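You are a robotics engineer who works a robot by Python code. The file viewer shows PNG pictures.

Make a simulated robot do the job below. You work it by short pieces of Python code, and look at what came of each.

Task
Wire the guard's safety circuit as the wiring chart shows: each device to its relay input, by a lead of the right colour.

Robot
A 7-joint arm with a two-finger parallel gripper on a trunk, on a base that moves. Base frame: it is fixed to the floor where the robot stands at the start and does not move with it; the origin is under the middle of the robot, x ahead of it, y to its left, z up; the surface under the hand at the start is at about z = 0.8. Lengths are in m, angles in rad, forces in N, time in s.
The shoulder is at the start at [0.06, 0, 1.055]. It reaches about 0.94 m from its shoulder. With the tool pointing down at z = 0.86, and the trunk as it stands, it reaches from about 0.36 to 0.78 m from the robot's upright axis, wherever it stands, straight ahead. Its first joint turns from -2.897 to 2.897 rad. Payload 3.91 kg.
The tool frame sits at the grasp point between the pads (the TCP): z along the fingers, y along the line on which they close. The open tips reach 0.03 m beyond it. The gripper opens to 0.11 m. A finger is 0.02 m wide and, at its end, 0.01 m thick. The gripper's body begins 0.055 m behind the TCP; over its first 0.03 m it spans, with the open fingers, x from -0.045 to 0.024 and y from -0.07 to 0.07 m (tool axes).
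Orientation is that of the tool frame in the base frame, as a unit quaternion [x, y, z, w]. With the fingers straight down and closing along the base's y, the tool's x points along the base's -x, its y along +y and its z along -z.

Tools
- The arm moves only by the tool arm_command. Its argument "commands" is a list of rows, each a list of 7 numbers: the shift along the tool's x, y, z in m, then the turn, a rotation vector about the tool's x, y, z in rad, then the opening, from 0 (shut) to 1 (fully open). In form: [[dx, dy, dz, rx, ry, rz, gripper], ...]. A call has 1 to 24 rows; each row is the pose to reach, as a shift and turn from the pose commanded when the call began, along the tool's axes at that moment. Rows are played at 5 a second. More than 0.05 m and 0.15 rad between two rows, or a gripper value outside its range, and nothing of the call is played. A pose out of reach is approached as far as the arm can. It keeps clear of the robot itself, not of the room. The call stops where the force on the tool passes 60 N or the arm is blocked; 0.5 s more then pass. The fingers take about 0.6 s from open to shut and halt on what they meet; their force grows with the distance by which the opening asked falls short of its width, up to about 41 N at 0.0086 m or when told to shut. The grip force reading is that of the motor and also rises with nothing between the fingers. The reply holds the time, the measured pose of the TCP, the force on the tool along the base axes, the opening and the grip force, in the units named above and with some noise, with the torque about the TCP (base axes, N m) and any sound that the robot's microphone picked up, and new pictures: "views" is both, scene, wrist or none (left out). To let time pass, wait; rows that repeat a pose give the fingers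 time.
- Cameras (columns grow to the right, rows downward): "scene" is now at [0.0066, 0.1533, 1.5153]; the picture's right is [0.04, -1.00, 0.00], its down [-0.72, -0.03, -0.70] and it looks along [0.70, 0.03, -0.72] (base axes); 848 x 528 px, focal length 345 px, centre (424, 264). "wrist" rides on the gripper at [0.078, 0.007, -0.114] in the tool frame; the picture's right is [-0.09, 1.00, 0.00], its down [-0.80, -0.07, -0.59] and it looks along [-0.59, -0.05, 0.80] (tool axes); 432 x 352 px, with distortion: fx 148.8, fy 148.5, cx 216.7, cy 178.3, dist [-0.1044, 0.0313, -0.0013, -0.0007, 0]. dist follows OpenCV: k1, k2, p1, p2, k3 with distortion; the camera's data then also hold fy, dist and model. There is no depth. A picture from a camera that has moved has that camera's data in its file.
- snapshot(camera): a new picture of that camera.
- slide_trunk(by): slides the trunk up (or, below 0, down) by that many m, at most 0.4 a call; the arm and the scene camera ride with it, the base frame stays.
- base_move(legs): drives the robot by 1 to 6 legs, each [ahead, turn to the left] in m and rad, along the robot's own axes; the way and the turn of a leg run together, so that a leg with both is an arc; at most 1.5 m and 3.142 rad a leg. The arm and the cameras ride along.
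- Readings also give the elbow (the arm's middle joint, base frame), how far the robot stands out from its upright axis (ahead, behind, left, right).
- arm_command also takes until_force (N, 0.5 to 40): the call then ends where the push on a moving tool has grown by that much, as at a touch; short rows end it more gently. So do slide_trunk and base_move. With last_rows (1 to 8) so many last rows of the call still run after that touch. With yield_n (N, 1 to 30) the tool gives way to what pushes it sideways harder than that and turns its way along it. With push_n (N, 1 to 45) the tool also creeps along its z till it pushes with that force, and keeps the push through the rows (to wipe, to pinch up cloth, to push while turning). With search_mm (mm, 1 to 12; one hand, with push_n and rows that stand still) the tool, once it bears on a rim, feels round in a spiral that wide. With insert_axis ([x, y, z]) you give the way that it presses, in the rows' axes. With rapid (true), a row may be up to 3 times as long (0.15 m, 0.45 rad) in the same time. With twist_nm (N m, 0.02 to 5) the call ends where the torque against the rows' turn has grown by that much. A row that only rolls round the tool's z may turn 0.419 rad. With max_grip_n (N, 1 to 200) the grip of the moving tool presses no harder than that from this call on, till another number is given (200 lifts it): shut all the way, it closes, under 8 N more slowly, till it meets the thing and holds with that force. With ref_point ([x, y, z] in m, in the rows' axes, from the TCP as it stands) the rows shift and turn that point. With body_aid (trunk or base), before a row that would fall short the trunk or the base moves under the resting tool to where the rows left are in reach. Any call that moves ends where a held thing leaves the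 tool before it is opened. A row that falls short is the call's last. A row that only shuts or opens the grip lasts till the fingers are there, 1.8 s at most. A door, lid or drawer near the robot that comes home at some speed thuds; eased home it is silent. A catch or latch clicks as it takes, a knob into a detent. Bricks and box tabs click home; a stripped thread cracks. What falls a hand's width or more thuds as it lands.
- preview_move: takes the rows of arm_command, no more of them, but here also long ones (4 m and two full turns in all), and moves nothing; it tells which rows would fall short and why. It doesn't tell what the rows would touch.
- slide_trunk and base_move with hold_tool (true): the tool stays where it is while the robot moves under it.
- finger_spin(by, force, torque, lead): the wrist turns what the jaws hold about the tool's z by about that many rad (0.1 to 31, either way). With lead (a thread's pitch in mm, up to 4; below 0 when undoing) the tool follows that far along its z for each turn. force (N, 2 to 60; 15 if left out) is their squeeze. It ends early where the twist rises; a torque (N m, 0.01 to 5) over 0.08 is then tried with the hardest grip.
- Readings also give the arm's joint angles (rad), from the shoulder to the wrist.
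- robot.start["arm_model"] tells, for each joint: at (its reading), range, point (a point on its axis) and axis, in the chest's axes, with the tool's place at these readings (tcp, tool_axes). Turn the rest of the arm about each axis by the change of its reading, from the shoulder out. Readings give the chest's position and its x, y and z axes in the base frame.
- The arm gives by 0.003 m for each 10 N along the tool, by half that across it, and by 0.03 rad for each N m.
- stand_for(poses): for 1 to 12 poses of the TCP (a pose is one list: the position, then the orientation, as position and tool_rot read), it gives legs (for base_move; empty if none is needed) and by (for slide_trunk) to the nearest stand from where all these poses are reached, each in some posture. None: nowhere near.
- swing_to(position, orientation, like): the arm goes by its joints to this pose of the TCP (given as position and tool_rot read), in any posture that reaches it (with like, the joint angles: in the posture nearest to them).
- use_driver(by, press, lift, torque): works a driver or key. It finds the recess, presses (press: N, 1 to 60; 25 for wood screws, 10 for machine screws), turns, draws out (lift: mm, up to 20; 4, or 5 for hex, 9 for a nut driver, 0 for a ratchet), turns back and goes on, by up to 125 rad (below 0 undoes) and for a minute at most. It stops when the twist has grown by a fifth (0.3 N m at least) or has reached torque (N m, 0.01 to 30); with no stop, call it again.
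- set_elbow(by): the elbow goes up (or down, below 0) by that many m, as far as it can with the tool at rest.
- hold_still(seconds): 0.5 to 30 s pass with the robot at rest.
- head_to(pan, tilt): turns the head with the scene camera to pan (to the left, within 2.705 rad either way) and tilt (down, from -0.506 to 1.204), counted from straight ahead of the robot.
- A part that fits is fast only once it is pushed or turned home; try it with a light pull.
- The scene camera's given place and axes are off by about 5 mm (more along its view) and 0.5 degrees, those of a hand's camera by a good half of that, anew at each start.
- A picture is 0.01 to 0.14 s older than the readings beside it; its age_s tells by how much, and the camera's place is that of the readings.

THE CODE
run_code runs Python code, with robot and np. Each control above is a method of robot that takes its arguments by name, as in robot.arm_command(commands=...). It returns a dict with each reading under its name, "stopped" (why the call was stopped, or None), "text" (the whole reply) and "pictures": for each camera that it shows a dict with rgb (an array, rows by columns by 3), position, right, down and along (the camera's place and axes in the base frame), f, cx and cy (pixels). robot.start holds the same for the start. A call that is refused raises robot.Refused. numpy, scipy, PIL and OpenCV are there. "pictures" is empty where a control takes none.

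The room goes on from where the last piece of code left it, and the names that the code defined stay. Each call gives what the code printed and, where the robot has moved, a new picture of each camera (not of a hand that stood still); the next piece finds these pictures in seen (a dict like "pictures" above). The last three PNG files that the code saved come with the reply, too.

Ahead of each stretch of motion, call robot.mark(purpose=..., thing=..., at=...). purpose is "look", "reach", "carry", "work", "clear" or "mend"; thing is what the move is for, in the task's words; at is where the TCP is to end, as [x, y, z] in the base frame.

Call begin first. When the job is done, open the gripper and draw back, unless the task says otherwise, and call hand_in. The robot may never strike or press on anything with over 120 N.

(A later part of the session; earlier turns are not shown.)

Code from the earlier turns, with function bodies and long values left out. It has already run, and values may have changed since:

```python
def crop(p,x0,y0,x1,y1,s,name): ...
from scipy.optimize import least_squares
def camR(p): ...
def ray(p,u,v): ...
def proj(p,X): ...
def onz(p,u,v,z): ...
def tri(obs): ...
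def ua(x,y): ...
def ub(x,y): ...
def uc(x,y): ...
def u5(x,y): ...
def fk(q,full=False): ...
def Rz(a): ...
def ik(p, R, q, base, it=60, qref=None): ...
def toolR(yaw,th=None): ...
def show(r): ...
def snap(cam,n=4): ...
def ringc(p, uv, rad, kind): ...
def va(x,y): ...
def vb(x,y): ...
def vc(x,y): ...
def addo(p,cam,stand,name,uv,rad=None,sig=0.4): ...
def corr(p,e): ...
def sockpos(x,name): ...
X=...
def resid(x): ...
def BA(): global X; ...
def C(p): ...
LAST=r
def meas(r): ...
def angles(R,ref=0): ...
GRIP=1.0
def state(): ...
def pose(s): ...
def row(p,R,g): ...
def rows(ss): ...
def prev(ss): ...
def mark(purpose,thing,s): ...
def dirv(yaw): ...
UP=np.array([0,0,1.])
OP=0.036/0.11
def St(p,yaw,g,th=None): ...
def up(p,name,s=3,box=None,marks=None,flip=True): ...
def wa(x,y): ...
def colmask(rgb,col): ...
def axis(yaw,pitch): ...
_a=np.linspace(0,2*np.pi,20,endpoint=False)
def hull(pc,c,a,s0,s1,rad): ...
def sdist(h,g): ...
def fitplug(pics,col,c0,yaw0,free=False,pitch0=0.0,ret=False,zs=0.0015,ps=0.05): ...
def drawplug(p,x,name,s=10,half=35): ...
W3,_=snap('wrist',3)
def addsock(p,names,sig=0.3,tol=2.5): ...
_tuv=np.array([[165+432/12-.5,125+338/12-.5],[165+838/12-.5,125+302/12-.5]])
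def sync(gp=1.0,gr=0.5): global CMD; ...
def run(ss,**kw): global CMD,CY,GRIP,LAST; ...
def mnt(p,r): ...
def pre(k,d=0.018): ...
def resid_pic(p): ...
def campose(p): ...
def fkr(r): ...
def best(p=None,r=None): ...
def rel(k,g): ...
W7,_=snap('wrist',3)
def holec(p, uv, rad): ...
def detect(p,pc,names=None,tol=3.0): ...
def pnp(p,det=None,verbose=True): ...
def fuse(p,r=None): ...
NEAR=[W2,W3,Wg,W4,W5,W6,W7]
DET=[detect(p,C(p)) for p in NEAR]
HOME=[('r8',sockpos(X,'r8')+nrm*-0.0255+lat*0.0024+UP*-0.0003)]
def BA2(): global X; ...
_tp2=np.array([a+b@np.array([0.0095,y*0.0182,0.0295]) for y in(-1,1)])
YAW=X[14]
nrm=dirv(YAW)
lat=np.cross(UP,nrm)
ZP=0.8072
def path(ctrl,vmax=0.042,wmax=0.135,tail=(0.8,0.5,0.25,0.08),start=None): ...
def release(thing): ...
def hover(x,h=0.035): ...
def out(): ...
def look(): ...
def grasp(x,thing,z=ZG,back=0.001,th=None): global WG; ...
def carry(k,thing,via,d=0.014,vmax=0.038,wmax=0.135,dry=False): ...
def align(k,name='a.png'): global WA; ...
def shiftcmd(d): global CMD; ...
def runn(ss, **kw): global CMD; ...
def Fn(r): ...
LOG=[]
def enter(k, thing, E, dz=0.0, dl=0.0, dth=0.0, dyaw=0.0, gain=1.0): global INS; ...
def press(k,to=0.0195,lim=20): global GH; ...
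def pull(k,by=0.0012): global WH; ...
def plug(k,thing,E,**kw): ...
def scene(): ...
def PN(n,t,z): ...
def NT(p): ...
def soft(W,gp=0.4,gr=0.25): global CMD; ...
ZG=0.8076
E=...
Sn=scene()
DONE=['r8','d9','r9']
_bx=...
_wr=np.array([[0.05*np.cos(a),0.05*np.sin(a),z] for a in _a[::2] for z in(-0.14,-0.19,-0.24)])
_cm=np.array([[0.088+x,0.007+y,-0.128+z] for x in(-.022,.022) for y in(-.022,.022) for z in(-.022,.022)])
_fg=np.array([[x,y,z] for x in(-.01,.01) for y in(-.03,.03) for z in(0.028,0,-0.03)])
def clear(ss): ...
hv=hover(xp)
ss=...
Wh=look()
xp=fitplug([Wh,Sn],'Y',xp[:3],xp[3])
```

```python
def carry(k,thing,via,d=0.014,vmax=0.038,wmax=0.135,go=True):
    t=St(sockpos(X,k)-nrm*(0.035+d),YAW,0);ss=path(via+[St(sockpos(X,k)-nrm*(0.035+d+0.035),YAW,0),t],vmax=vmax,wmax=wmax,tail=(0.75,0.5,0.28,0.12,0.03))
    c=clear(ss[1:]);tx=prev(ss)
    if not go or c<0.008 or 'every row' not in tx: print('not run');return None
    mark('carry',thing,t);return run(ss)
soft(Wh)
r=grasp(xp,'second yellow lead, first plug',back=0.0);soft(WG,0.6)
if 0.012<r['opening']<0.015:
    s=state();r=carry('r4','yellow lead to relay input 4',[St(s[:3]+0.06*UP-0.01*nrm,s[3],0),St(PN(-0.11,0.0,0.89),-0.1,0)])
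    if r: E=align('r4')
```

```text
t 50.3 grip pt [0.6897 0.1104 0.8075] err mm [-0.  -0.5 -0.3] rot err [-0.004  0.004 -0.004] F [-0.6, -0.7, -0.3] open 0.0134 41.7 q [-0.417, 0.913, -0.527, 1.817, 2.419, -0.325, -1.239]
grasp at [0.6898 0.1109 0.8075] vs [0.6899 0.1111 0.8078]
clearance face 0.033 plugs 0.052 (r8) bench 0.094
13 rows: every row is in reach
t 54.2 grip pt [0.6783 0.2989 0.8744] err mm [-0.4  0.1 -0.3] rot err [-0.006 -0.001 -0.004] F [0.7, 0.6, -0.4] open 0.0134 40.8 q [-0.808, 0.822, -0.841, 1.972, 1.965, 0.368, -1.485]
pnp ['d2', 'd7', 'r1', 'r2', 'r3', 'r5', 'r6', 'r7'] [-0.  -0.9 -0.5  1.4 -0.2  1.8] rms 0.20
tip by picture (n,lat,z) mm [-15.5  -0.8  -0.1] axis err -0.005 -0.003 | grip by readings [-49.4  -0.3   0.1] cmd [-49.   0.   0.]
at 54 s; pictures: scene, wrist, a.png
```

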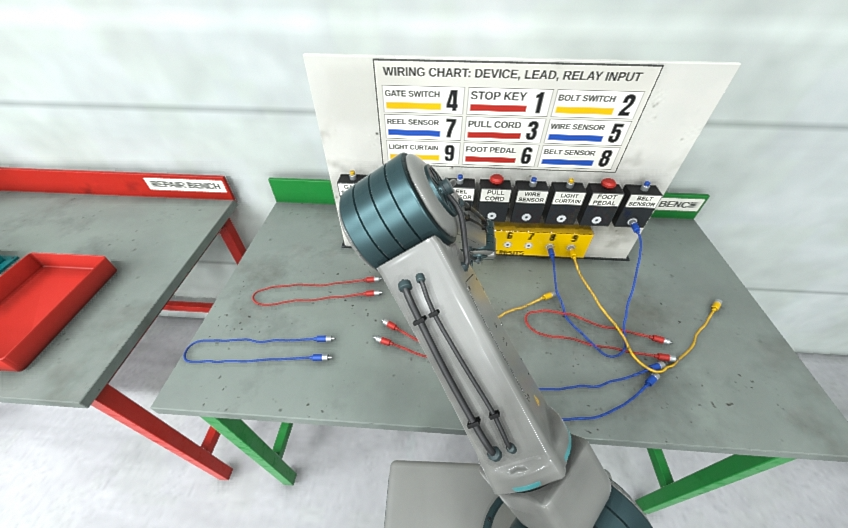

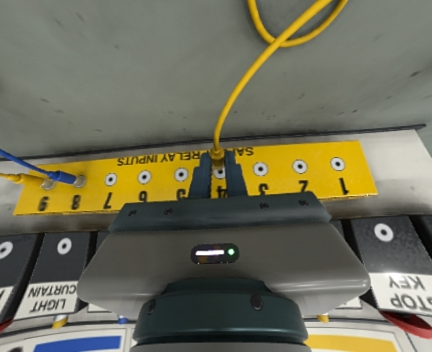

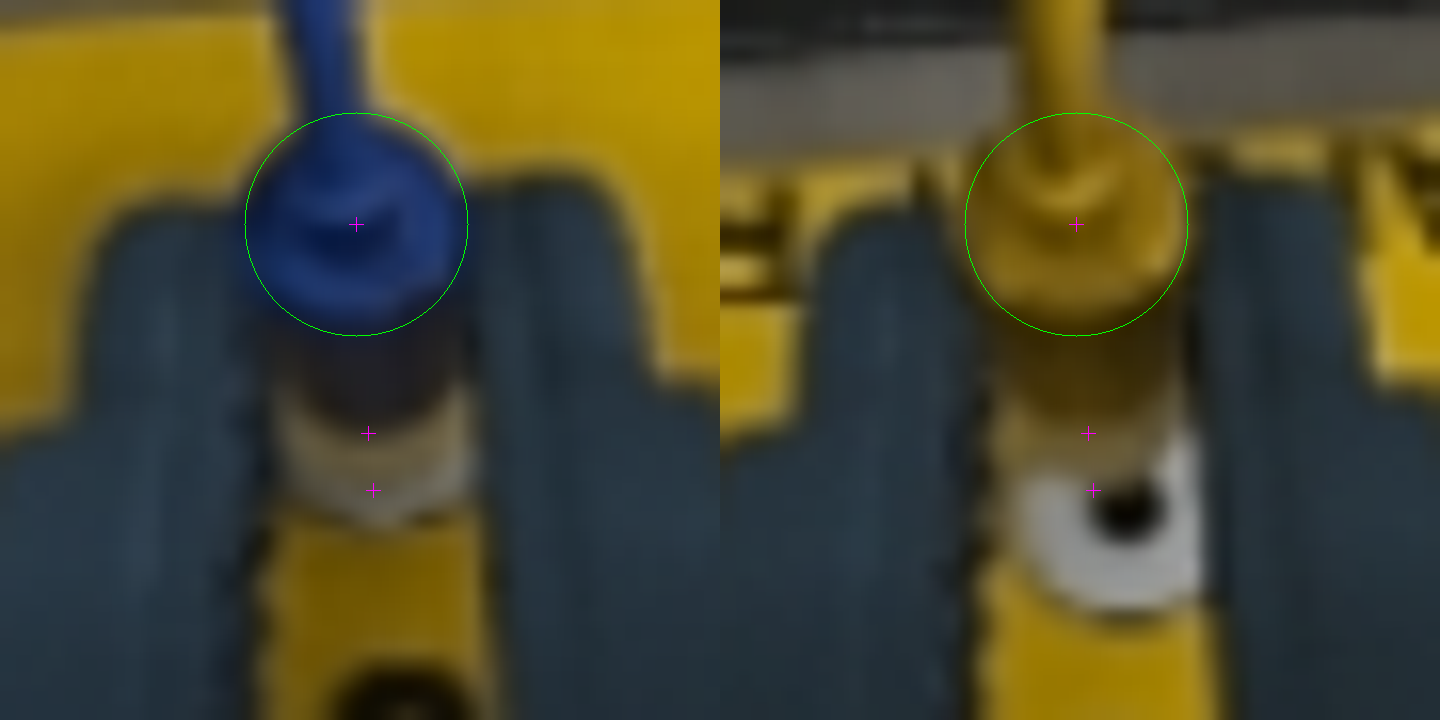

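```python
ok=plug('r4','yellow lead into relay input 4',E,dz=-0.0003)
if ok: DONE.append('r4')
Sn=scene()
xp=fitplug([Sn],'Y',[0.6587,0.0776,ZP],-0.85);drawplug(Sn,xp,'a.png',14,25);print(NT(xp))
```

```text
t 55.9 grip pt [0.6976 0.3034 0.876 ] err mm [-0.7  0.5  1. ] rot err [-0.006 -0.001 -0.004] F [-1.9, 0.3, -0.3] open 0.0134 40.9 q [-0.757, 0.834, -0.801, 1.902, 1.874, 0.346, -1.401]
depth mm 5.2 Fn -1.8 [-29.8   0.5   0.9]
t 57.1 grip pt [0.7056 0.304  0.8751] err mm [-5.7 -1.7  0.2] rot err [-0.008  0.009 -0.001] F [-12.4, -2.5, 0.0] open 0.0134 40.6 q [-0.726, 0.84, -0.775, 1.862, 1.784, 0.335, -1.325]
  >> ['heard: snap']
home? [-22.   -0.2  -0.1] Fn -12.6 True
t 58.0 grip pt [0.7056 0.3042 0.8749] err mm [ 1.6  0.  -0.1] rot err [-0.004 -0.    -0.004] F [3.0, -1.2, 0.5] open 0.0134 41.2 q [-0.74, 0.84, -0.787, 1.876, 1.841, 0.339, -1.37]
pull [-21.6   0.2  -0.2] Fn 2.7 socket in camera - ref mm [-0.3 -0.3 -1.2]
plug [0.6475 0.0762 0.8072] yaw -0.916 pitch 0.000 rms 0.31
[-0.125 -0.156]
at 58 s; pictures: scene, wrist, a.png
```

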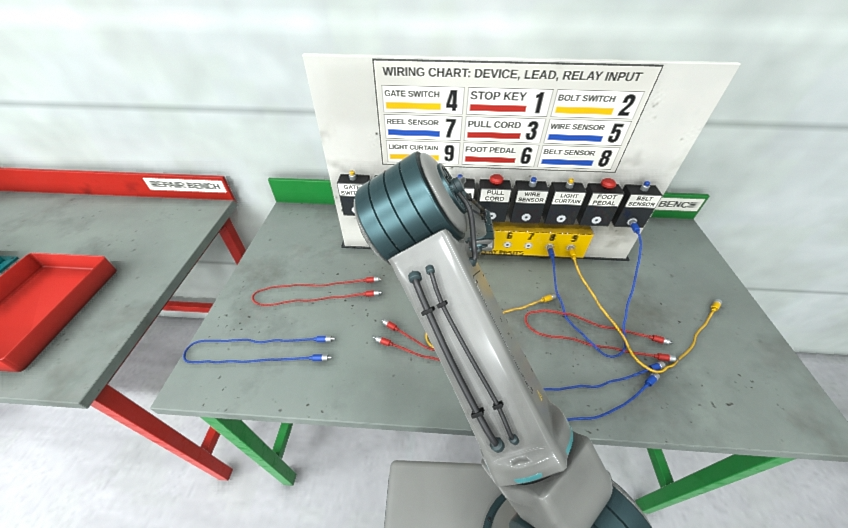

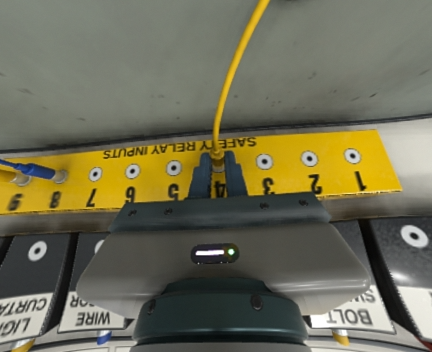

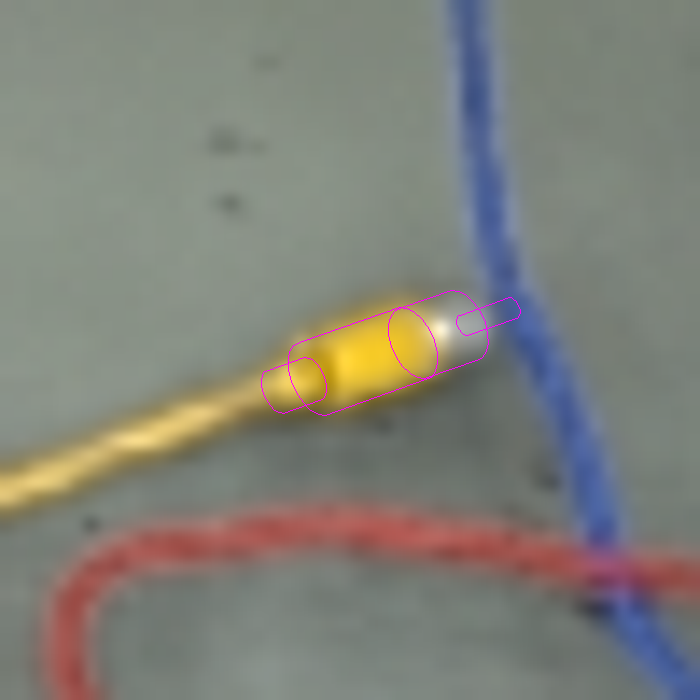

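```python
def goto_plug(xp,col,thing,done,via,vmax=0.038,hv=None,pics=None):
    global Wh
    hv=hover(xp) if hv is None else hv
    s0=state();s0[5]=OP
    ss=path(via+[St(hv[:3]+0.03*UP-0.008*dirv(hv[3]),hv[3],OP,hv[4]),hv],vmax=vmax,start=s0)
    c=clear(ss[2:]);clear([St(np.r_[xp[:2],ZG],hv[3],OP,hv[4])]);t=prev(ss)
    if c<0.008 or 'every row' not in t: print('not run');return xp
    if GRIP<OP*0.9: release(done)
    mark('reach',thing,hv);r=run(ss)
    Wh=look();print(Wh['g']-hv[:3]);x=fitplug([Wh]+(pics if pics is not None else [Sn]),col,xp[:3],xp[3]);drawplug(Wh,x,'a.png');return x
def outp(u=0.05,b=0.035): return St(state()[:3]+u*UP-b*nrm,YAW,OP)
xp=goto_plug(xp,'Y','second yellow lead, second plug','yellow lead in relay input 4',[outp(),St(PN(-0.13,-0.04,0.93),-0.5,OP)])
```

```text
clearance face 0.056 plugs 0.036 (r4) bench 0.081
clearance face 0.064 plugs 0.051 (r8) bench 0.047
13 rows: every row is in reach
t 59.0 grip pt [0.7038 0.3042 0.8753] err mm [-0.2  0.   0.3] rot err [-0.007  0.001  0.004] F [0.2, 0.4, -0.5] open 0.0364 0.0 q [-0.744, 0.841, -0.792, 1.881, 1.854, 0.346, -1.389]
  >> ['mean force: [0.47, 0.08, 0.02]']
t 62.0 grip pt [0.6389 0.0868 0.8434] err mm [-0.1 -0.5  1.2] rot err [ 0.002 -0.002 -0.004] F [-0.4, -0.8, 0.2] open 0.0364 0.0 q [-0.88, 1.229, -1.23, 2.014, 1.227, 0.473, 0.232]
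[ 0.0005 -0.0004  0.0001]
plug [0.6489 0.0756 0.8072] yaw -0.930 pitch 0.000 rms 0.37
at 62 s; pictures: scene, wrist, a.png
```

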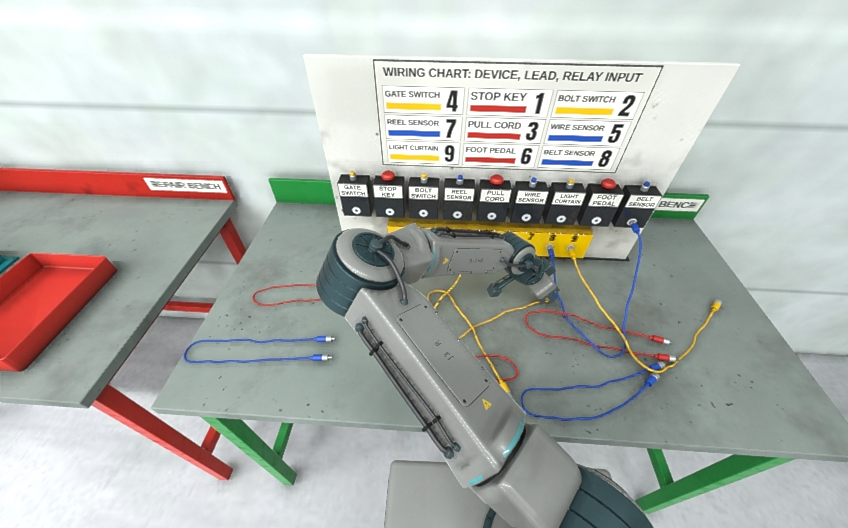

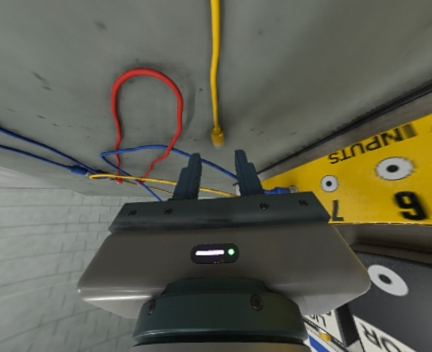

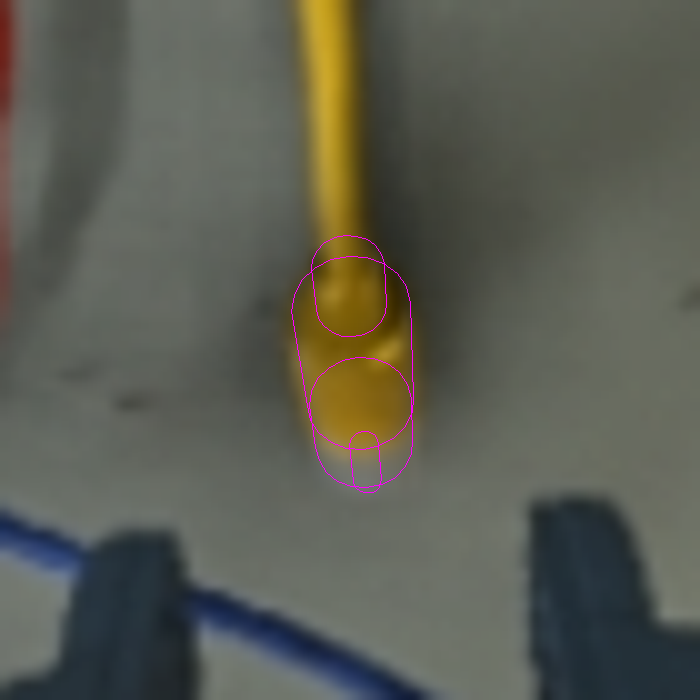

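```python
soft(Wh)
r=grasp(xp,'second yellow lead, second plug',back=0.0005);soft(WG,0.6)
if 0.012<r['opening']<0.015:
    s=state();r=carry('d1','yellow lead to the gate switch',[St(s[:3]+0.025*UP-0.025*dirv(s[3]),s[3],0),St(PN(-0.15,-0.08,0.95),-0.6,0),St(PN(-0.16,0.26,0.98),YAW,0)])
    if r: E=align('d1')
```

```text
t 63.9 grip pt [0.6484 0.0764 0.8075] err mm [-0.2  0.5 -0.4] rot err [-0.001 -0.003 -0.002] F [0.2, 0.1, 0.6] open 0.0134 40.9 q [-0.815, 1.279, -1.161, 1.974, 1.306, 0.429, 0.201]
grasp at [0.6486 0.076  0.8068] vs [0.6486 0.076  0.8078]
clearance face 0.036 plugs 0.062 (r8) bench 0.089
20 rows: every row is in reach
t 68.6 grip pt [0.6201 0.5805 0.9694] err mm [ 0.6 -0.1 -0.5] rot err [0.    0.006 0.   ] F [-0.9, 0.0, -0.6] open 0.0133 41.3 q [-1.312, 1.105, -1.244, 1.429, 1.007, 0.691, 0.072]
pnp ['d2', 'd3', 'd4', 'r1', 'r2', 'r3', 'r5'] [-0.  -1.3 -2.3  0.1 -0.3  1.5] rms 0.29
tip by picture (n,lat,z) mm [-16.5  -0.   -0.5] axis err -0.001 -0.006 | grip by readings [-48.6   0.3  -0.5] cmd [-49.   0.   0.]
at 69 s; pictures: scene, wrist, a.png
```

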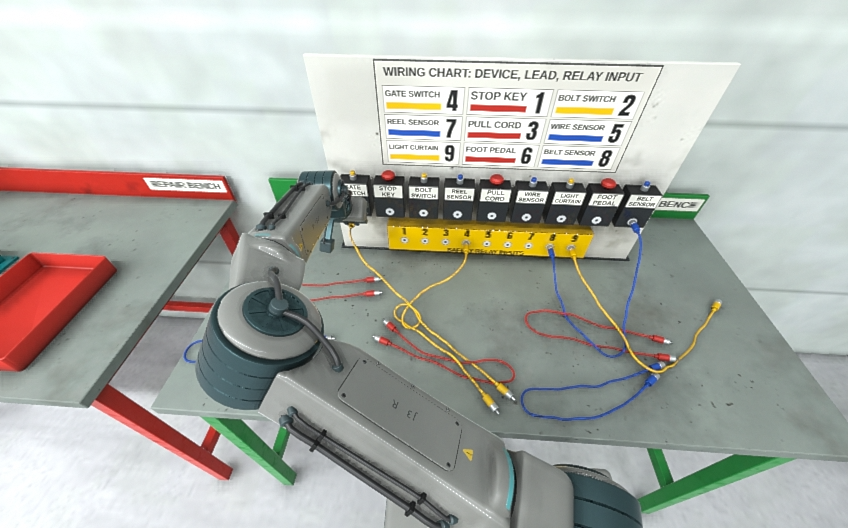

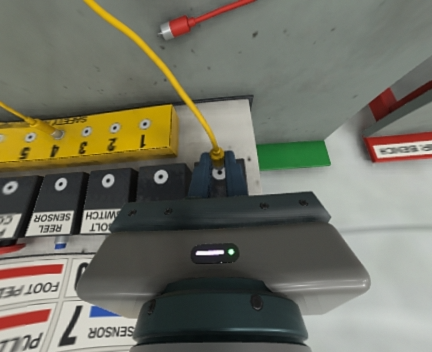

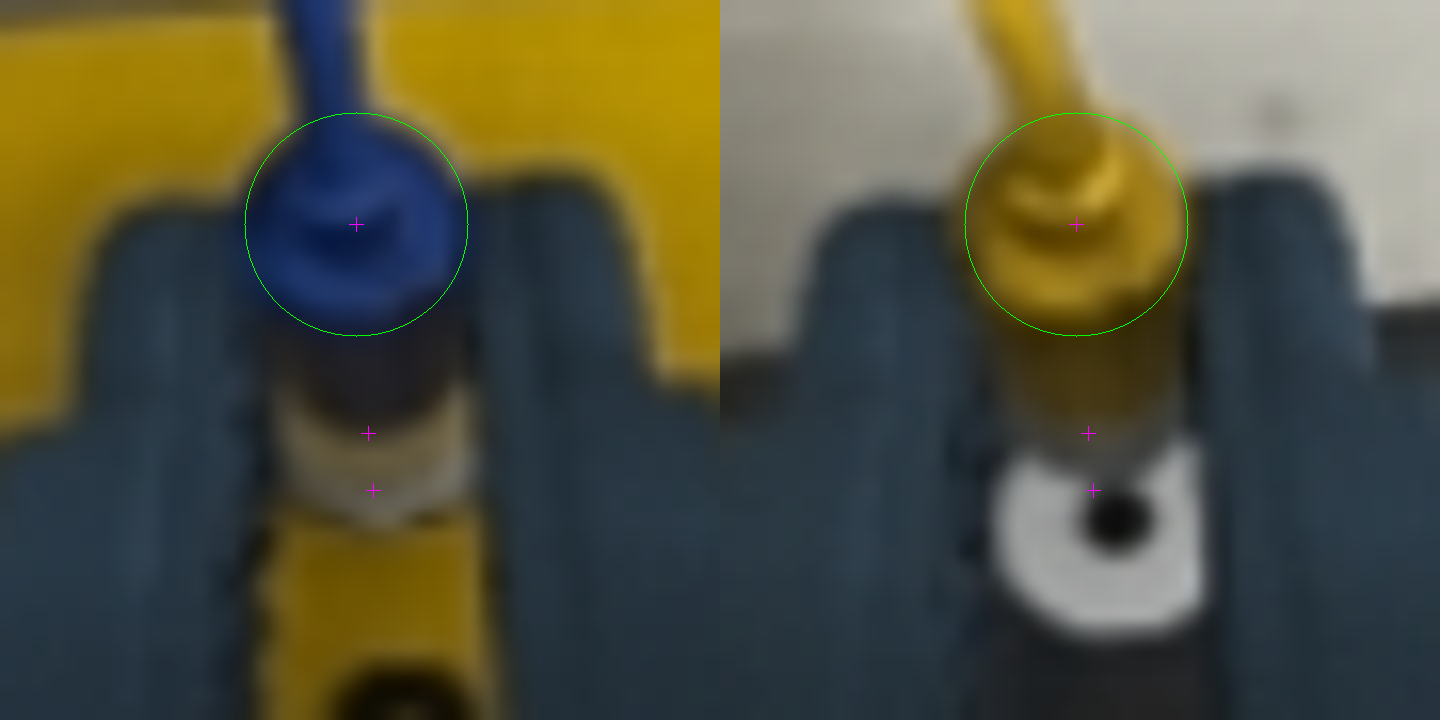

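```python
for k,w,g,F,s in LOG:
    NEAR.append(w);DET.append(detect(w,pnp(w,verbose=False)));HOME.append((k,g))
NEAR.append(WA);DET.append(detect(WA,pnp(WA,verbose=False)))
HOME=[HOME[0]]+[(k,np.r_[g[:2],g[2]+dz]) for (k,g),dz in zip(HOME[1:],(0.001,0.0006,-0.0003))]
def BA2():
    global X
    n=len(X)
    def f(v):
        x=v[:n];r=[resid(x)]
        for i,(p,d) in enumerate(zip(NEAR,DET)):
            e=v[n+6*i:n+6*i+6];q=corr(corr(p,x[6:12]),e)
            r+=[((proj(q,np.array([sockpos(x,k) for k in d])).reshape(-1,2)-np.array([c for c,s in d.values()]))/np.array([[s] for c,s in d.values()])).ravel(),e[:3]/0.0008,e[3:]/0.002]
        for k,g in HOME:
            d=g-sockpos(x,k);r.append([d@lat/0.0005,d[2]/0.0007])
        r.append(((proj(corr(W3,x[6:12]),_tp2)-_tuv)/[0.35,0.8]).ravel())
        return np.concatenate(r)
    s=least_squares(f,np.r_[X,np.zeros(6*len(NEAR))],x_scale=0.01,loss='soft_l1',f_scale=1.5,max_nfev=8);X=s.x[:n]
    print('rms',np.sqrt(np.mean(s.fun**2)),'scene',X[:6],'wrist',X[6:12],'\npanel',X[12:21])
BA2();YAW=X[14];nrm=dirv(YAW);lat=np.cross(UP,nrm)
_q=pnp(W7);HCAM=camR(_q)@(sockpos(X,'r8')-_q['position']);print(HCAM);print([(k,rel(k,g).tolist()) for k,g in HOME])
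E=align('d1')
ok=plug('d1','yellow lead into the gate switch',E,dz=-0.0003)
if ok: DONE.append('d1')
Sn=scene();crop(Sn,290,240,560,430,5,'b.png')
```

```text
rms 0.4924226114927685 scene [-0.003   0.0031  0.0074 -0.0024 -0.0003 -0.0006] wrist [-0.0011 -0.001  -0.0043 -0.0013  0.004  -0.0022] 
panel [ 0.7378  0.2544  0.2051  0.9697  0.8746  0.0859  0.0559  0.0003 -0.0001]
pnp ['d5', 'd9', 'r4', 'r5', 'r6', 'r7', 'r9'] [ 0.5 -1.  -0.2  0.6 -0.2 -0.2] rms 0.23
[ 0.002  -0.0167  0.1822]
[('r8', [-23.7, 0.4, 0.3]), ('d9', [-25.6, 0.4, -0.2]), ('r9', [-24.0, 0.5, -0.4]), ('r4', [-21.7, 0.1, -0.4])]
pnp ['d2', 'd3', 'd4', 'r1', 'r2', 'r3', 'r5'] [-0.2 -1.  -1.6  0.7 -0.6  0.5] rms 0.18
tip by picture (n,lat,z) mm [-16.5  -0.2  -0.5] axis err -0.002 -0.006 | grip by readings [-48.9   0.1  -0.2] cmd [-49.4  -0.2   0.3]
t 70.2 grip pt [0.6379 0.5839 0.9708] err mm [-1.5 -1.   0.8] rot err [-0.001  0.004  0.   ] F [-0.1, -0.1, 0.0] open 0.0133 40.7 q [-1.258, 1.124, -1.234, 1.358, 1.0, 0.712, 0.086]
depth mm 4.5 Fn -0.1 [-30.5  -0.4   0.9]
t 71.4 grip pt [0.6462 0.5872 0.9695] err mm [-6.2 -0.4 -0.4] rot err [-0.003  0.012 -0.002] F [-10.5, -3.8, 1.3] open 0.0133 41.1 q [-1.227, 1.152, -1.251, 1.307, 1.023, 0.749, 0.086]
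  >> ['heard: snap']
home? [-21.3   0.7   0.1] Fn -11.1 True
t 72.3 grip pt [0.6467 0.586  0.969 ] err mm [ 0.9 -0.2 -1. ] rot err [ 0.002  0.    -0.001] F [5.5, 2.2, 0.3] open 0.0133 41.4 q [-1.243, 1.145, -1.25, 1.33, 1.026, 0.724, 0.079]
pull [-21.1   0.3  -0.2] Fn 5.8 socket in camera - ref mm [ 0.1 -0.1 -0.7]
at 72 s; pictures: scene, wrist, a.png, b.png
```

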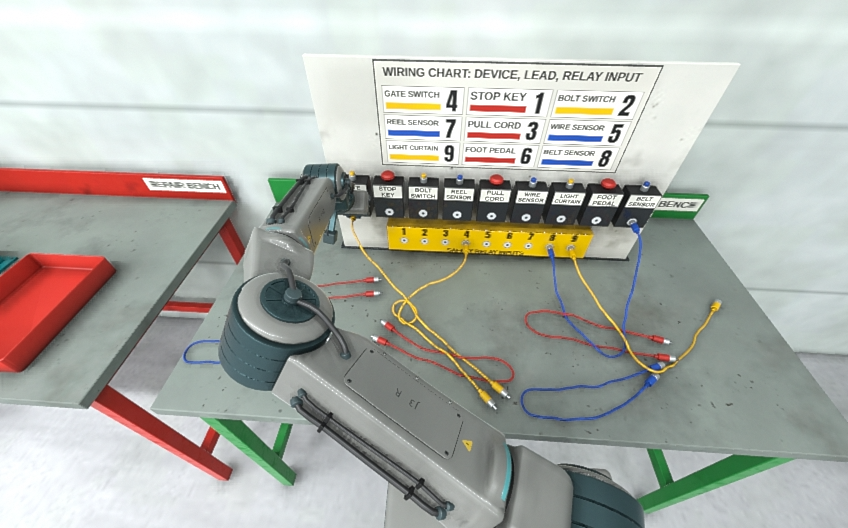

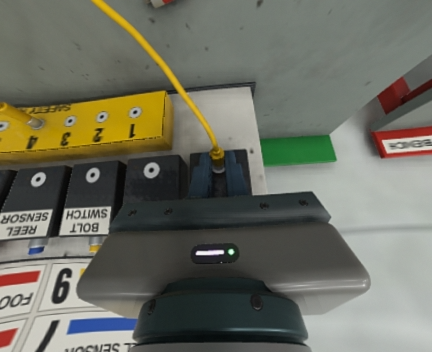

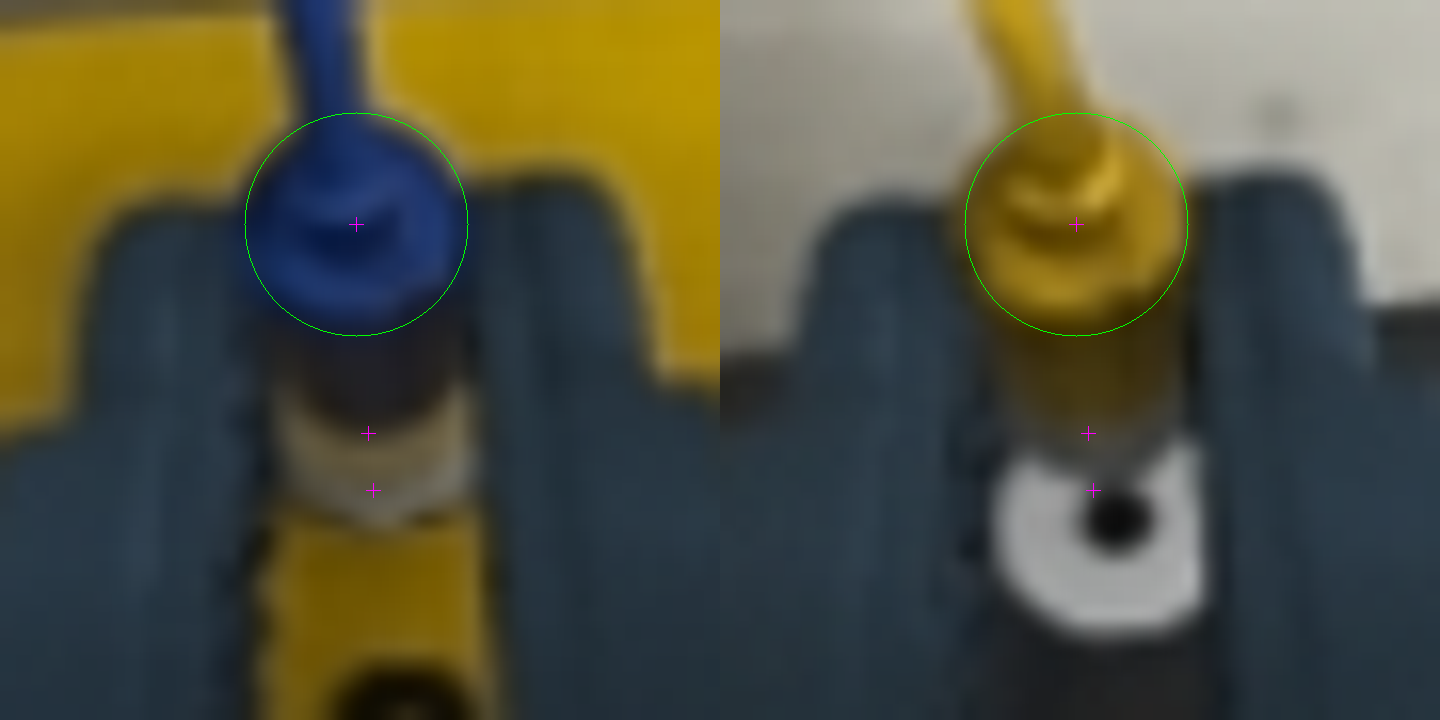

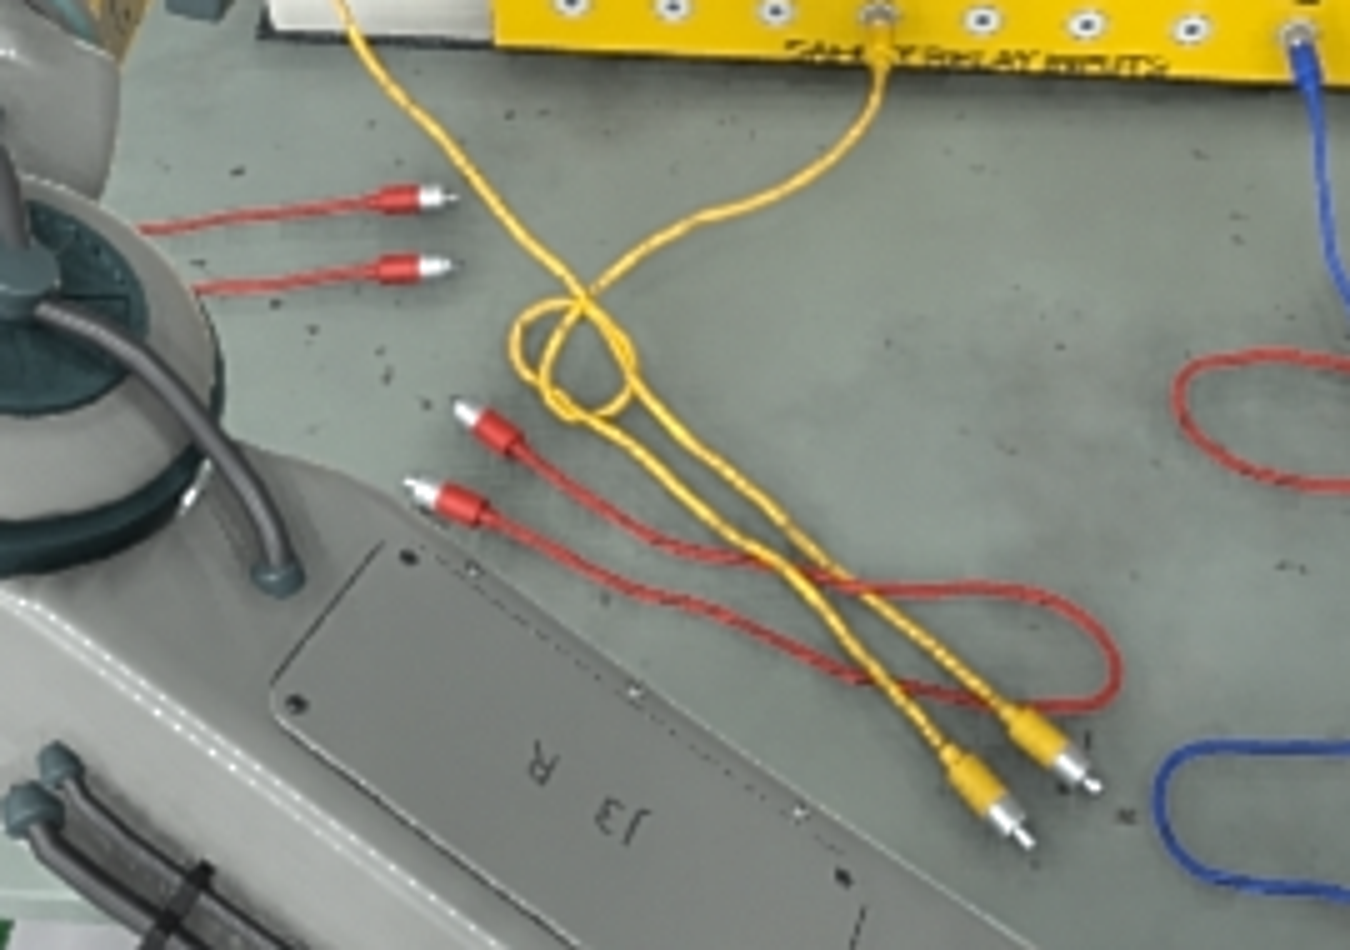

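```python
from scipy.interpolate import splprep,splev
def dense(pts,n=200):
    pts=np.array(pts,float);tck,u=splprep(pts.T,s=0,k=min(3,len(pts)-1));return np.array(splev(np.linspace(0,1,n),tck)).T
def tricable(pa,ptsa,pb,ptsb):
    A=C(pa);B=C(pb);db=dense(ptsb);out=[]
    for uv in ptsa:
        o,d=ray(A,*uv);ts=np.linspace(0.04,1.2,1200);Pts=o+np.outer(ts,d);ok=Pts[:,2]>0.795;Pts=Pts[ok];q=proj(B,Pts)
        dd=np.linalg.norm(q[:,None]-db[None],axis=2).min(1);i=dd.argmin();out.append(Pts[i]);print(NT(Pts[i]),round(Pts[i][2],3),round(dd[i],1))
    return np.array(out)
def b5(x,y): return (290+x/5-.5,240+y/5-.5)
cab=tricable(WH,[(213,142),(200,118),(185,95),(168,72),(148,49),(125,27),(97,2)],Sn,[(352.5,219),(353.5,230),b5(340,0),b5(375,70),b5(440,135),b5(520,225),b5(585,297)])
_bx=np.array([[x,y,z] for x in np.linspace(-0.046,0.026,7) for y in np.linspace(-0.07,0.07,15) for z in(-0.055,-0.07,-0.085,-0.1,-0.113)])
_wr=np.array([[0.043*np.cos(a),0.043*np.sin(a),z] for a in _a for z in(-0.125,-0.15,-0.18,-0.21,-0.24)])
R1a=fitplug([Sn],'R',[0.5875,0.5375,ZP],-1.23);R1b=fitplug([Sn],'R',[0.5427,0.5202,ZP],-1.26);print(NT(R1a),NT(R1b))
def cabclear(ss,cab):
    cd=dense(cab,60);m=9
    for s in ss:
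        p,R=pose(s);A=np.r_[_bx,_wr,_cm,_fg]@R.T+p;m=min(m,np.linalg.norm(A[:,None]-cd[None],axis=2).min())
    print('cable %.3f'%m);return m
for x in(R1a,R1b):
  for th in(38,45):
    for dy in(0,0.35):
      s=St(np.r_[x[:2],ZG],x[3]+dy,OP,np.radians(th));print(NT(x),th,dy,end=' ');clear([s]);cabclear([s],cab)
```

```text
[-0.048  0.342] 0.967 0.1
[-0.069  0.334] 0.956 0.2
[-0.082  0.325] 0.943 0.2
[-0.096  0.316] 0.935 0.1
[-0.109  0.307] 0.929 0.1
[-0.118  0.298] 0.924 0.0
[-0.126  0.288] 0.919 0.0
plug [0.586  0.5408 0.8072] yaw -1.171 pitch 0.000 rms 0.24
plug [0.5409 0.5234 0.8072] yaw -1.187 pitch 0.000 rms 0.26
[-0.09   0.311] [-0.138  0.303]
[-0.09   0.311] 38 0 clearance face 0.023 plugs 0.023 (d1) bench 0.047
cable 0.023
[-0.09   0.311] 38 0.35 clearance face 0.035 plugs 0.035 (d1) bench 0.047
cable 0.018
[-0.09   0.311] 45 0 clearance face 0.026 plugs 0.040 (d1) bench 0.026
cable 0.035
[-0.09   0.311] 45 0.35 clearance face 0.041 plugs 0.050 (d1) bench 0.026
cable 0.029
[-0.138  0.303] 38 0 clearance face 0.071 plugs 0.028 (d1) bench 0.047
cable 0.024
[-0.138  0.303] 38 0.35 clearance face 0.082 plugs 0.052 (d1) bench 0.047
cable 0.032
[-0.138  0.303] 45 0 clearance face 0.073 plugs 0.043 (d1) bench 0.026
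cable 0.036
[-0.138  0.303] 45 0.35 clearance face 0.088 plugs 0.065 (d1) bench 0.026
cable 0.042
at 72 s; pictures: none, as the robot has not moved
```

```python
ext=[onz(C(Sn),*b5(520,225),0.885),onz(C(Sn),*b5(585,297),0.85),onz(C(Sn),*b5(632,370),0.82)];print([NT(e) for e in ext]);cab1=np.r_[cab,ext]
xp=R1a;hv=St(np.r_[xp[:2],ZP]+0.022*UP-0.032*dirv(xp[3]),xp[3],OP)
s0=state();s0[5]=OP
ss=path([St(s0[:3]+0.035*UP-0.04*nrm,YAW,OP),St(PN(-0.13,0.44,1.0),-0.35,OP),St(PN(-0.115,0.43,0.87),xp[3],OP),hv],vmax=0.035,start=s0)
clear(ss[2:]);cabclear(ss[3:],cab1);t=prev(ss)
```

```text
[array([-0.169,  0.229]), array([-0.183,  0.198]), array([-0.203,  0.174])]
clearance face 0.030 plugs 0.031 (d1) bench 0.068
cable 0.036
16 rows: would fall short: row 10, 11, 12, 13, 14 (row 10: the arm is stretched; short by 0.015 m and 0.087 rad; another posture of the arm reaches the last pose; with body_aid the robot looks for a place from which the rows are in reach)
at 72 s; pictures: scene, wrist
```

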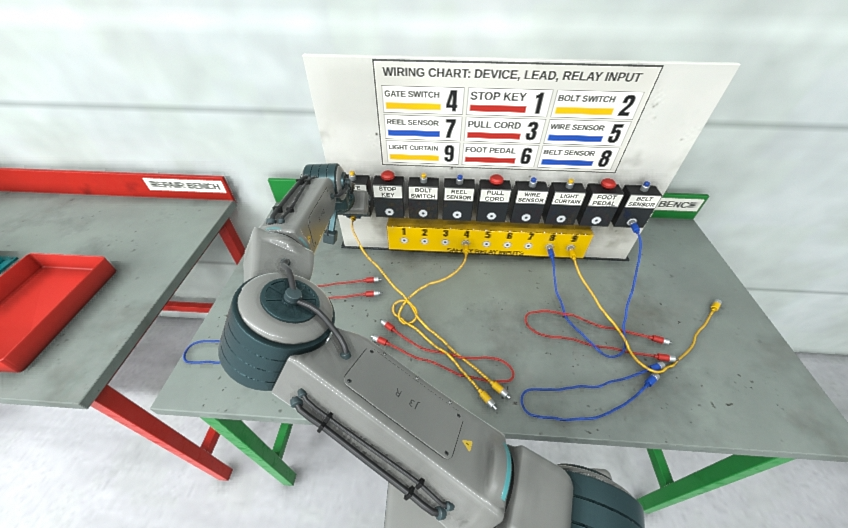

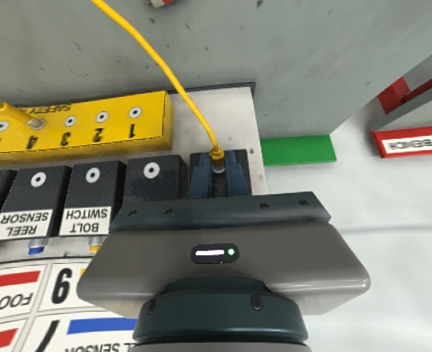

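```python
def reachd(ss):
    sh=np.array(LAST['chest position'])+0.06*np.array(LAST['chest axes'][0]);d=[np.linalg.norm(pose(s)[0]-0.205*pose(s)[1][:,2]-sh) for s in ss];print('wrist dist %.3f..%.3f'%(min(d),max(d)));return max(d)
reachd([hv]);reachd([St(np.r_[xp[:2],ZG],xp[3],OP)]);reachd(ss)
hv=St(np.r_[xp[:2],ZP]+0.02*UP-0.018*dirv(xp[3])-0.004*nrm,xp[3]+0.1,OP)
ss=path([St(s0[:3]+0.03*UP-0.045*nrm,YAW,OP),St(PN(-0.16,0.395,0.97),-0.1,OP),St(PN(-0.13,0.375,0.85),-0.75,OP),hv],vmax=0.035,start=s0)
reachd(ss);clear(ss[2:]);cabclear(ss[3:],cab1);t=prev(ss)
```

```text
wrist dist 0.730..0.730
wrist dist 0.715..0.715
wrist dist 0.613..0.750
wrist dist 0.593..0.708
clearance face 0.034 plugs 0.029 (d1) bench 0.066
cable 0.026
14 rows: every row is in reach
at 72 s; pictures: scene, wrist
```

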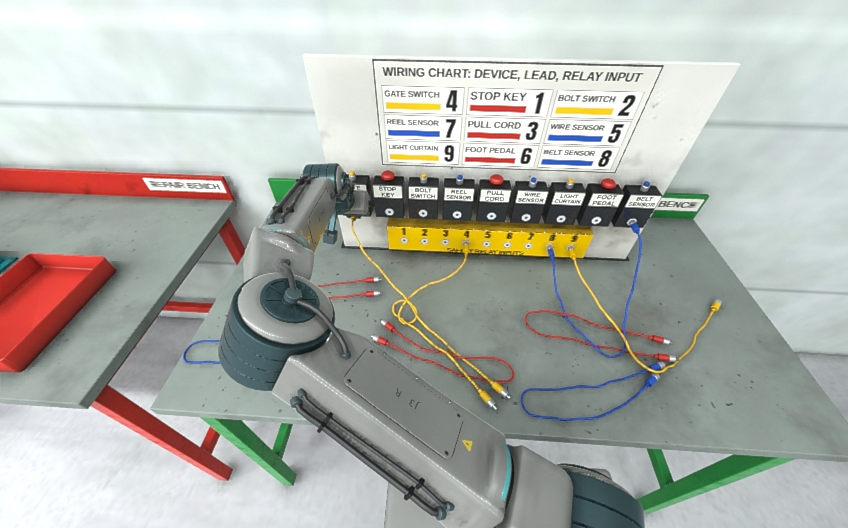

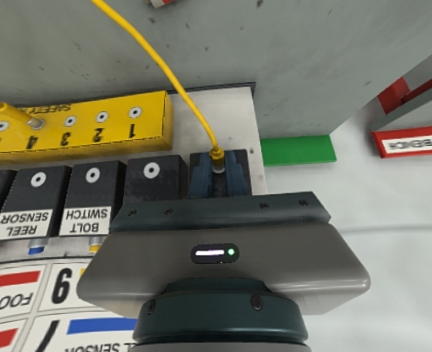

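```python
release('yellow lead in the gate switch')
mark('reach','red lead, first plug',hv);r=run(ss);print(r['elbow'])
Wh=look();print(Wh['g']-hv[:3]);xp=fitplug([Wh,Sn],'R',xp[:3],xp[3]);drawplug(Wh,xp,'a.png')
```

```text
t 73.8 grip pt [0.6457 0.5866 0.9699] err mm [-0.2  0.4 -0.2] rot err [ 0.002 -0.002 -0.001] F [1.0, 0.5, 0.0] open 0.0363 0.0 q [-1.243, 1.145, -1.248, 1.333, 1.025, 0.719, 0.079]
  >> ['mean force: [0.99, -0.27, -0.87]']
t 77.0 grip pt [0.5734 0.5572 0.828 ] err mm [-1.6  0.8  0.7] rot err [-0.007  0.002  0.001] F [-0.2, -0.6, 0.5] open 0.0363 0.1 q [-1.1, 1.593, -1.461, 0.737, 0.84, 1.562, 1.7]
[0.2403, 0.4504, 1.0398]
[-0.0015 -0.0003  0.0004]
plug [0.5869 0.5399 0.8073] yaw -1.202 pitch 0.000 rms 0.34
at 77 s; pictures: scene, wrist, a.png
```

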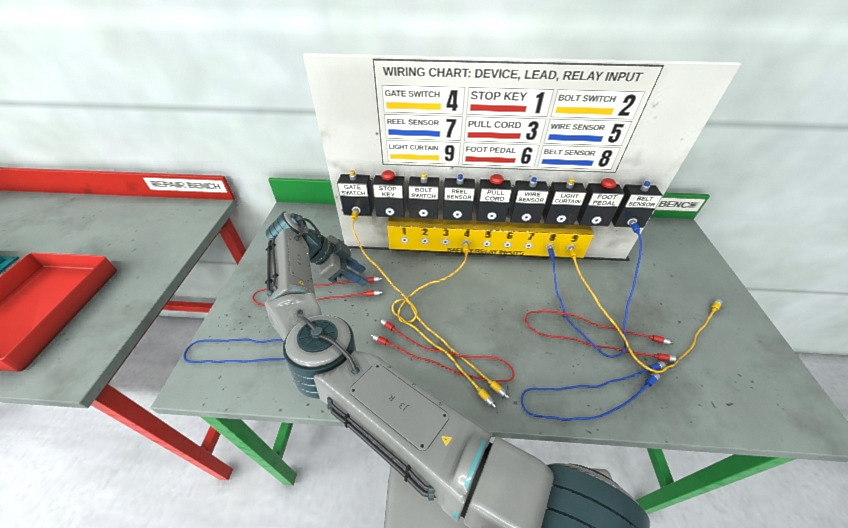

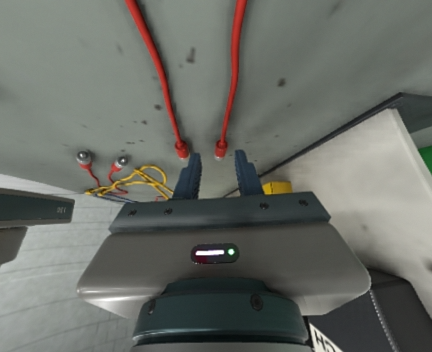

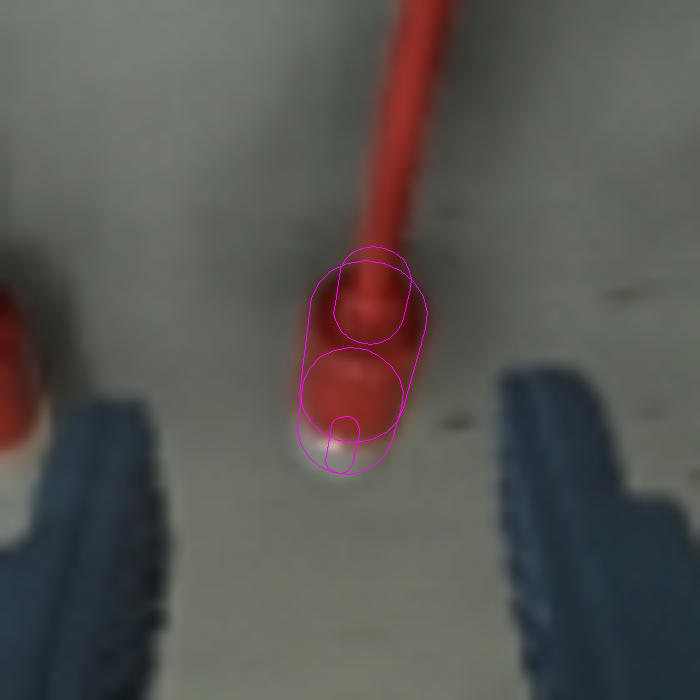

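```python
soft(Wh);xg=xp.copy();xg[3]+=0.05
r=grasp(xg,'red lead, first plug',back=0.0005);soft(WG,0.6);print(r['elbow'])
s=state();via=[St(s[:3]+0.02*UP-0.012*dirv(s[3])-0.01*nrm,s[3]+0.05,0),St(PN(-0.16,0.39,0.87),-0.7,0),St(PN(-0.19,0.37,1.0),-0.1,0),St(PN(-0.17,0.22,1.0),YAW,0),St(PN(-0.11,0.2,0.92),YAW,0)]
t=St(sockpos(X,'r1')-nrm*0.049,YAW,0);ss=path(via+[St(sockpos(X,'r1')-nrm*0.084,YAW,0),t])
reachd(ss);clear(ss);prev(ss)
for q in ss: print(NT(q),round(q[2],3),round(q[3],2),end=' ');cabclear([q],cab1)
```

```text
t 78.5 grip pt [0.5874 0.5406 0.8088] err mm [0.8 0.3 1. ] rot err [-0.004  0.005 -0.001] F [-0.3, -0.5, 2.2] open 0.0133 40.3 q [-1.031, 1.618, -1.443, 0.67, 0.846, 1.59, 1.777]
grasp at [0.5874 0.5405 0.8085] vs [0.5867 0.5404 0.8078]
[0.2642, 0.4422, 1.0286]
wrist dist 0.452..0.706
clearance face 0.035 plugs 0.026 (d1) bench 0.061
18 rows: every row is in reach
[-0.1    0.321] 0.822 -1.1 cable 0.024
[-0.119  0.342] 0.842 -0.97 cable 0.040
[-0.136  0.358] 0.861 -0.84 cable 0.064
[-0.15   0.369] 0.88 -0.71 cable 0.073
[-0.161  0.376] 0.903 -0.58 cable 0.073
[-0.171  0.376] 0.926 -0.44 cable 0.076
[-0.177  0.369] 0.951 -0.31 cable 0.081
[-0.181  0.354] 0.973 -0.18 cable 0.087
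[-0.182  0.326] 0.99 -0.05 cable 0.093
[-0.177  0.287] 0.996 0.06 cable 0.090
[-0.167  0.25 ] 0.99 0.14 cable 0.078
[-0.149  0.22 ] 0.97 0.19 cable 0.059
[-0.125  0.209] 0.939 0.2 cable 0.040
[-0.102  0.212] 0.906 0.21 cable 0.035
[-0.08  0.22] 0.883 0.21 cable 0.024
[-0.062  0.223] 0.876 0.21 cable 0.008
[-0.052  0.224] 0.875 0.21 cable 0.004
[-0.049  0.224] 0.875 0.21 cable 0.006
at 79 s; pictures: scene, wrist
```

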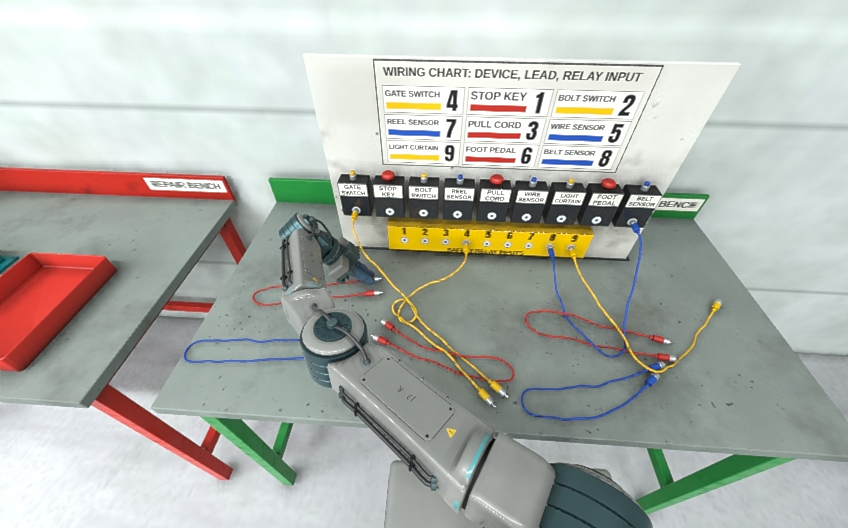

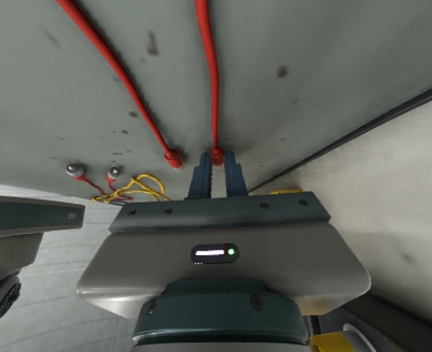

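```python
via=[St(s[:3]+0.02*UP-0.01*dirv(s[3])-0.012*nrm,s[3]+0.05,0),St(PN(-0.16,0.36,0.87),-0.7,0),St(PN(-0.19,0.33,0.975),-0.1,0),St(PN(-0.16,0.21,0.96),YAW,0),St(PN(-0.11,0.205,0.9),YAW,0)]
cabclear(path(via),cab1)
r=carry('r1','red lead to relay input 1',via)
if r: E=align('r1');print(r['elbow'])
```

```text
cable 0.022
clearance face 0.035 plugs 0.032 (d1) bench 0.081
18 rows: every row is in reach
t 82.9 grip pt [0.6448 0.4638 0.8755] err mm [0.1 0.4 0.8] rot err [ 0.    -0.003 -0.002] F [0.8, 0.0, -0.4] open 0.0133 41.2 q [-1.084, 0.937, -0.864, 1.756, 1.295, 0.258, -0.51]
pnp ['d5', 'r2', 'r3', 'r5', 'r6', 'r7'] [ 0.2 -0.7 -0.8  0.5 -0.1  0.6] rms 0.23
tip by picture (n,lat,z) mm [-15.8   0.6  -0.1] axis err -0.003 0.001 | grip by readings [-49.1   0.5  -0.2] cmd [-49.   0.   0.]
[0.2238, 0.3937, 1.2573]
at 83 s; pictures: scene, wrist, a.png
```

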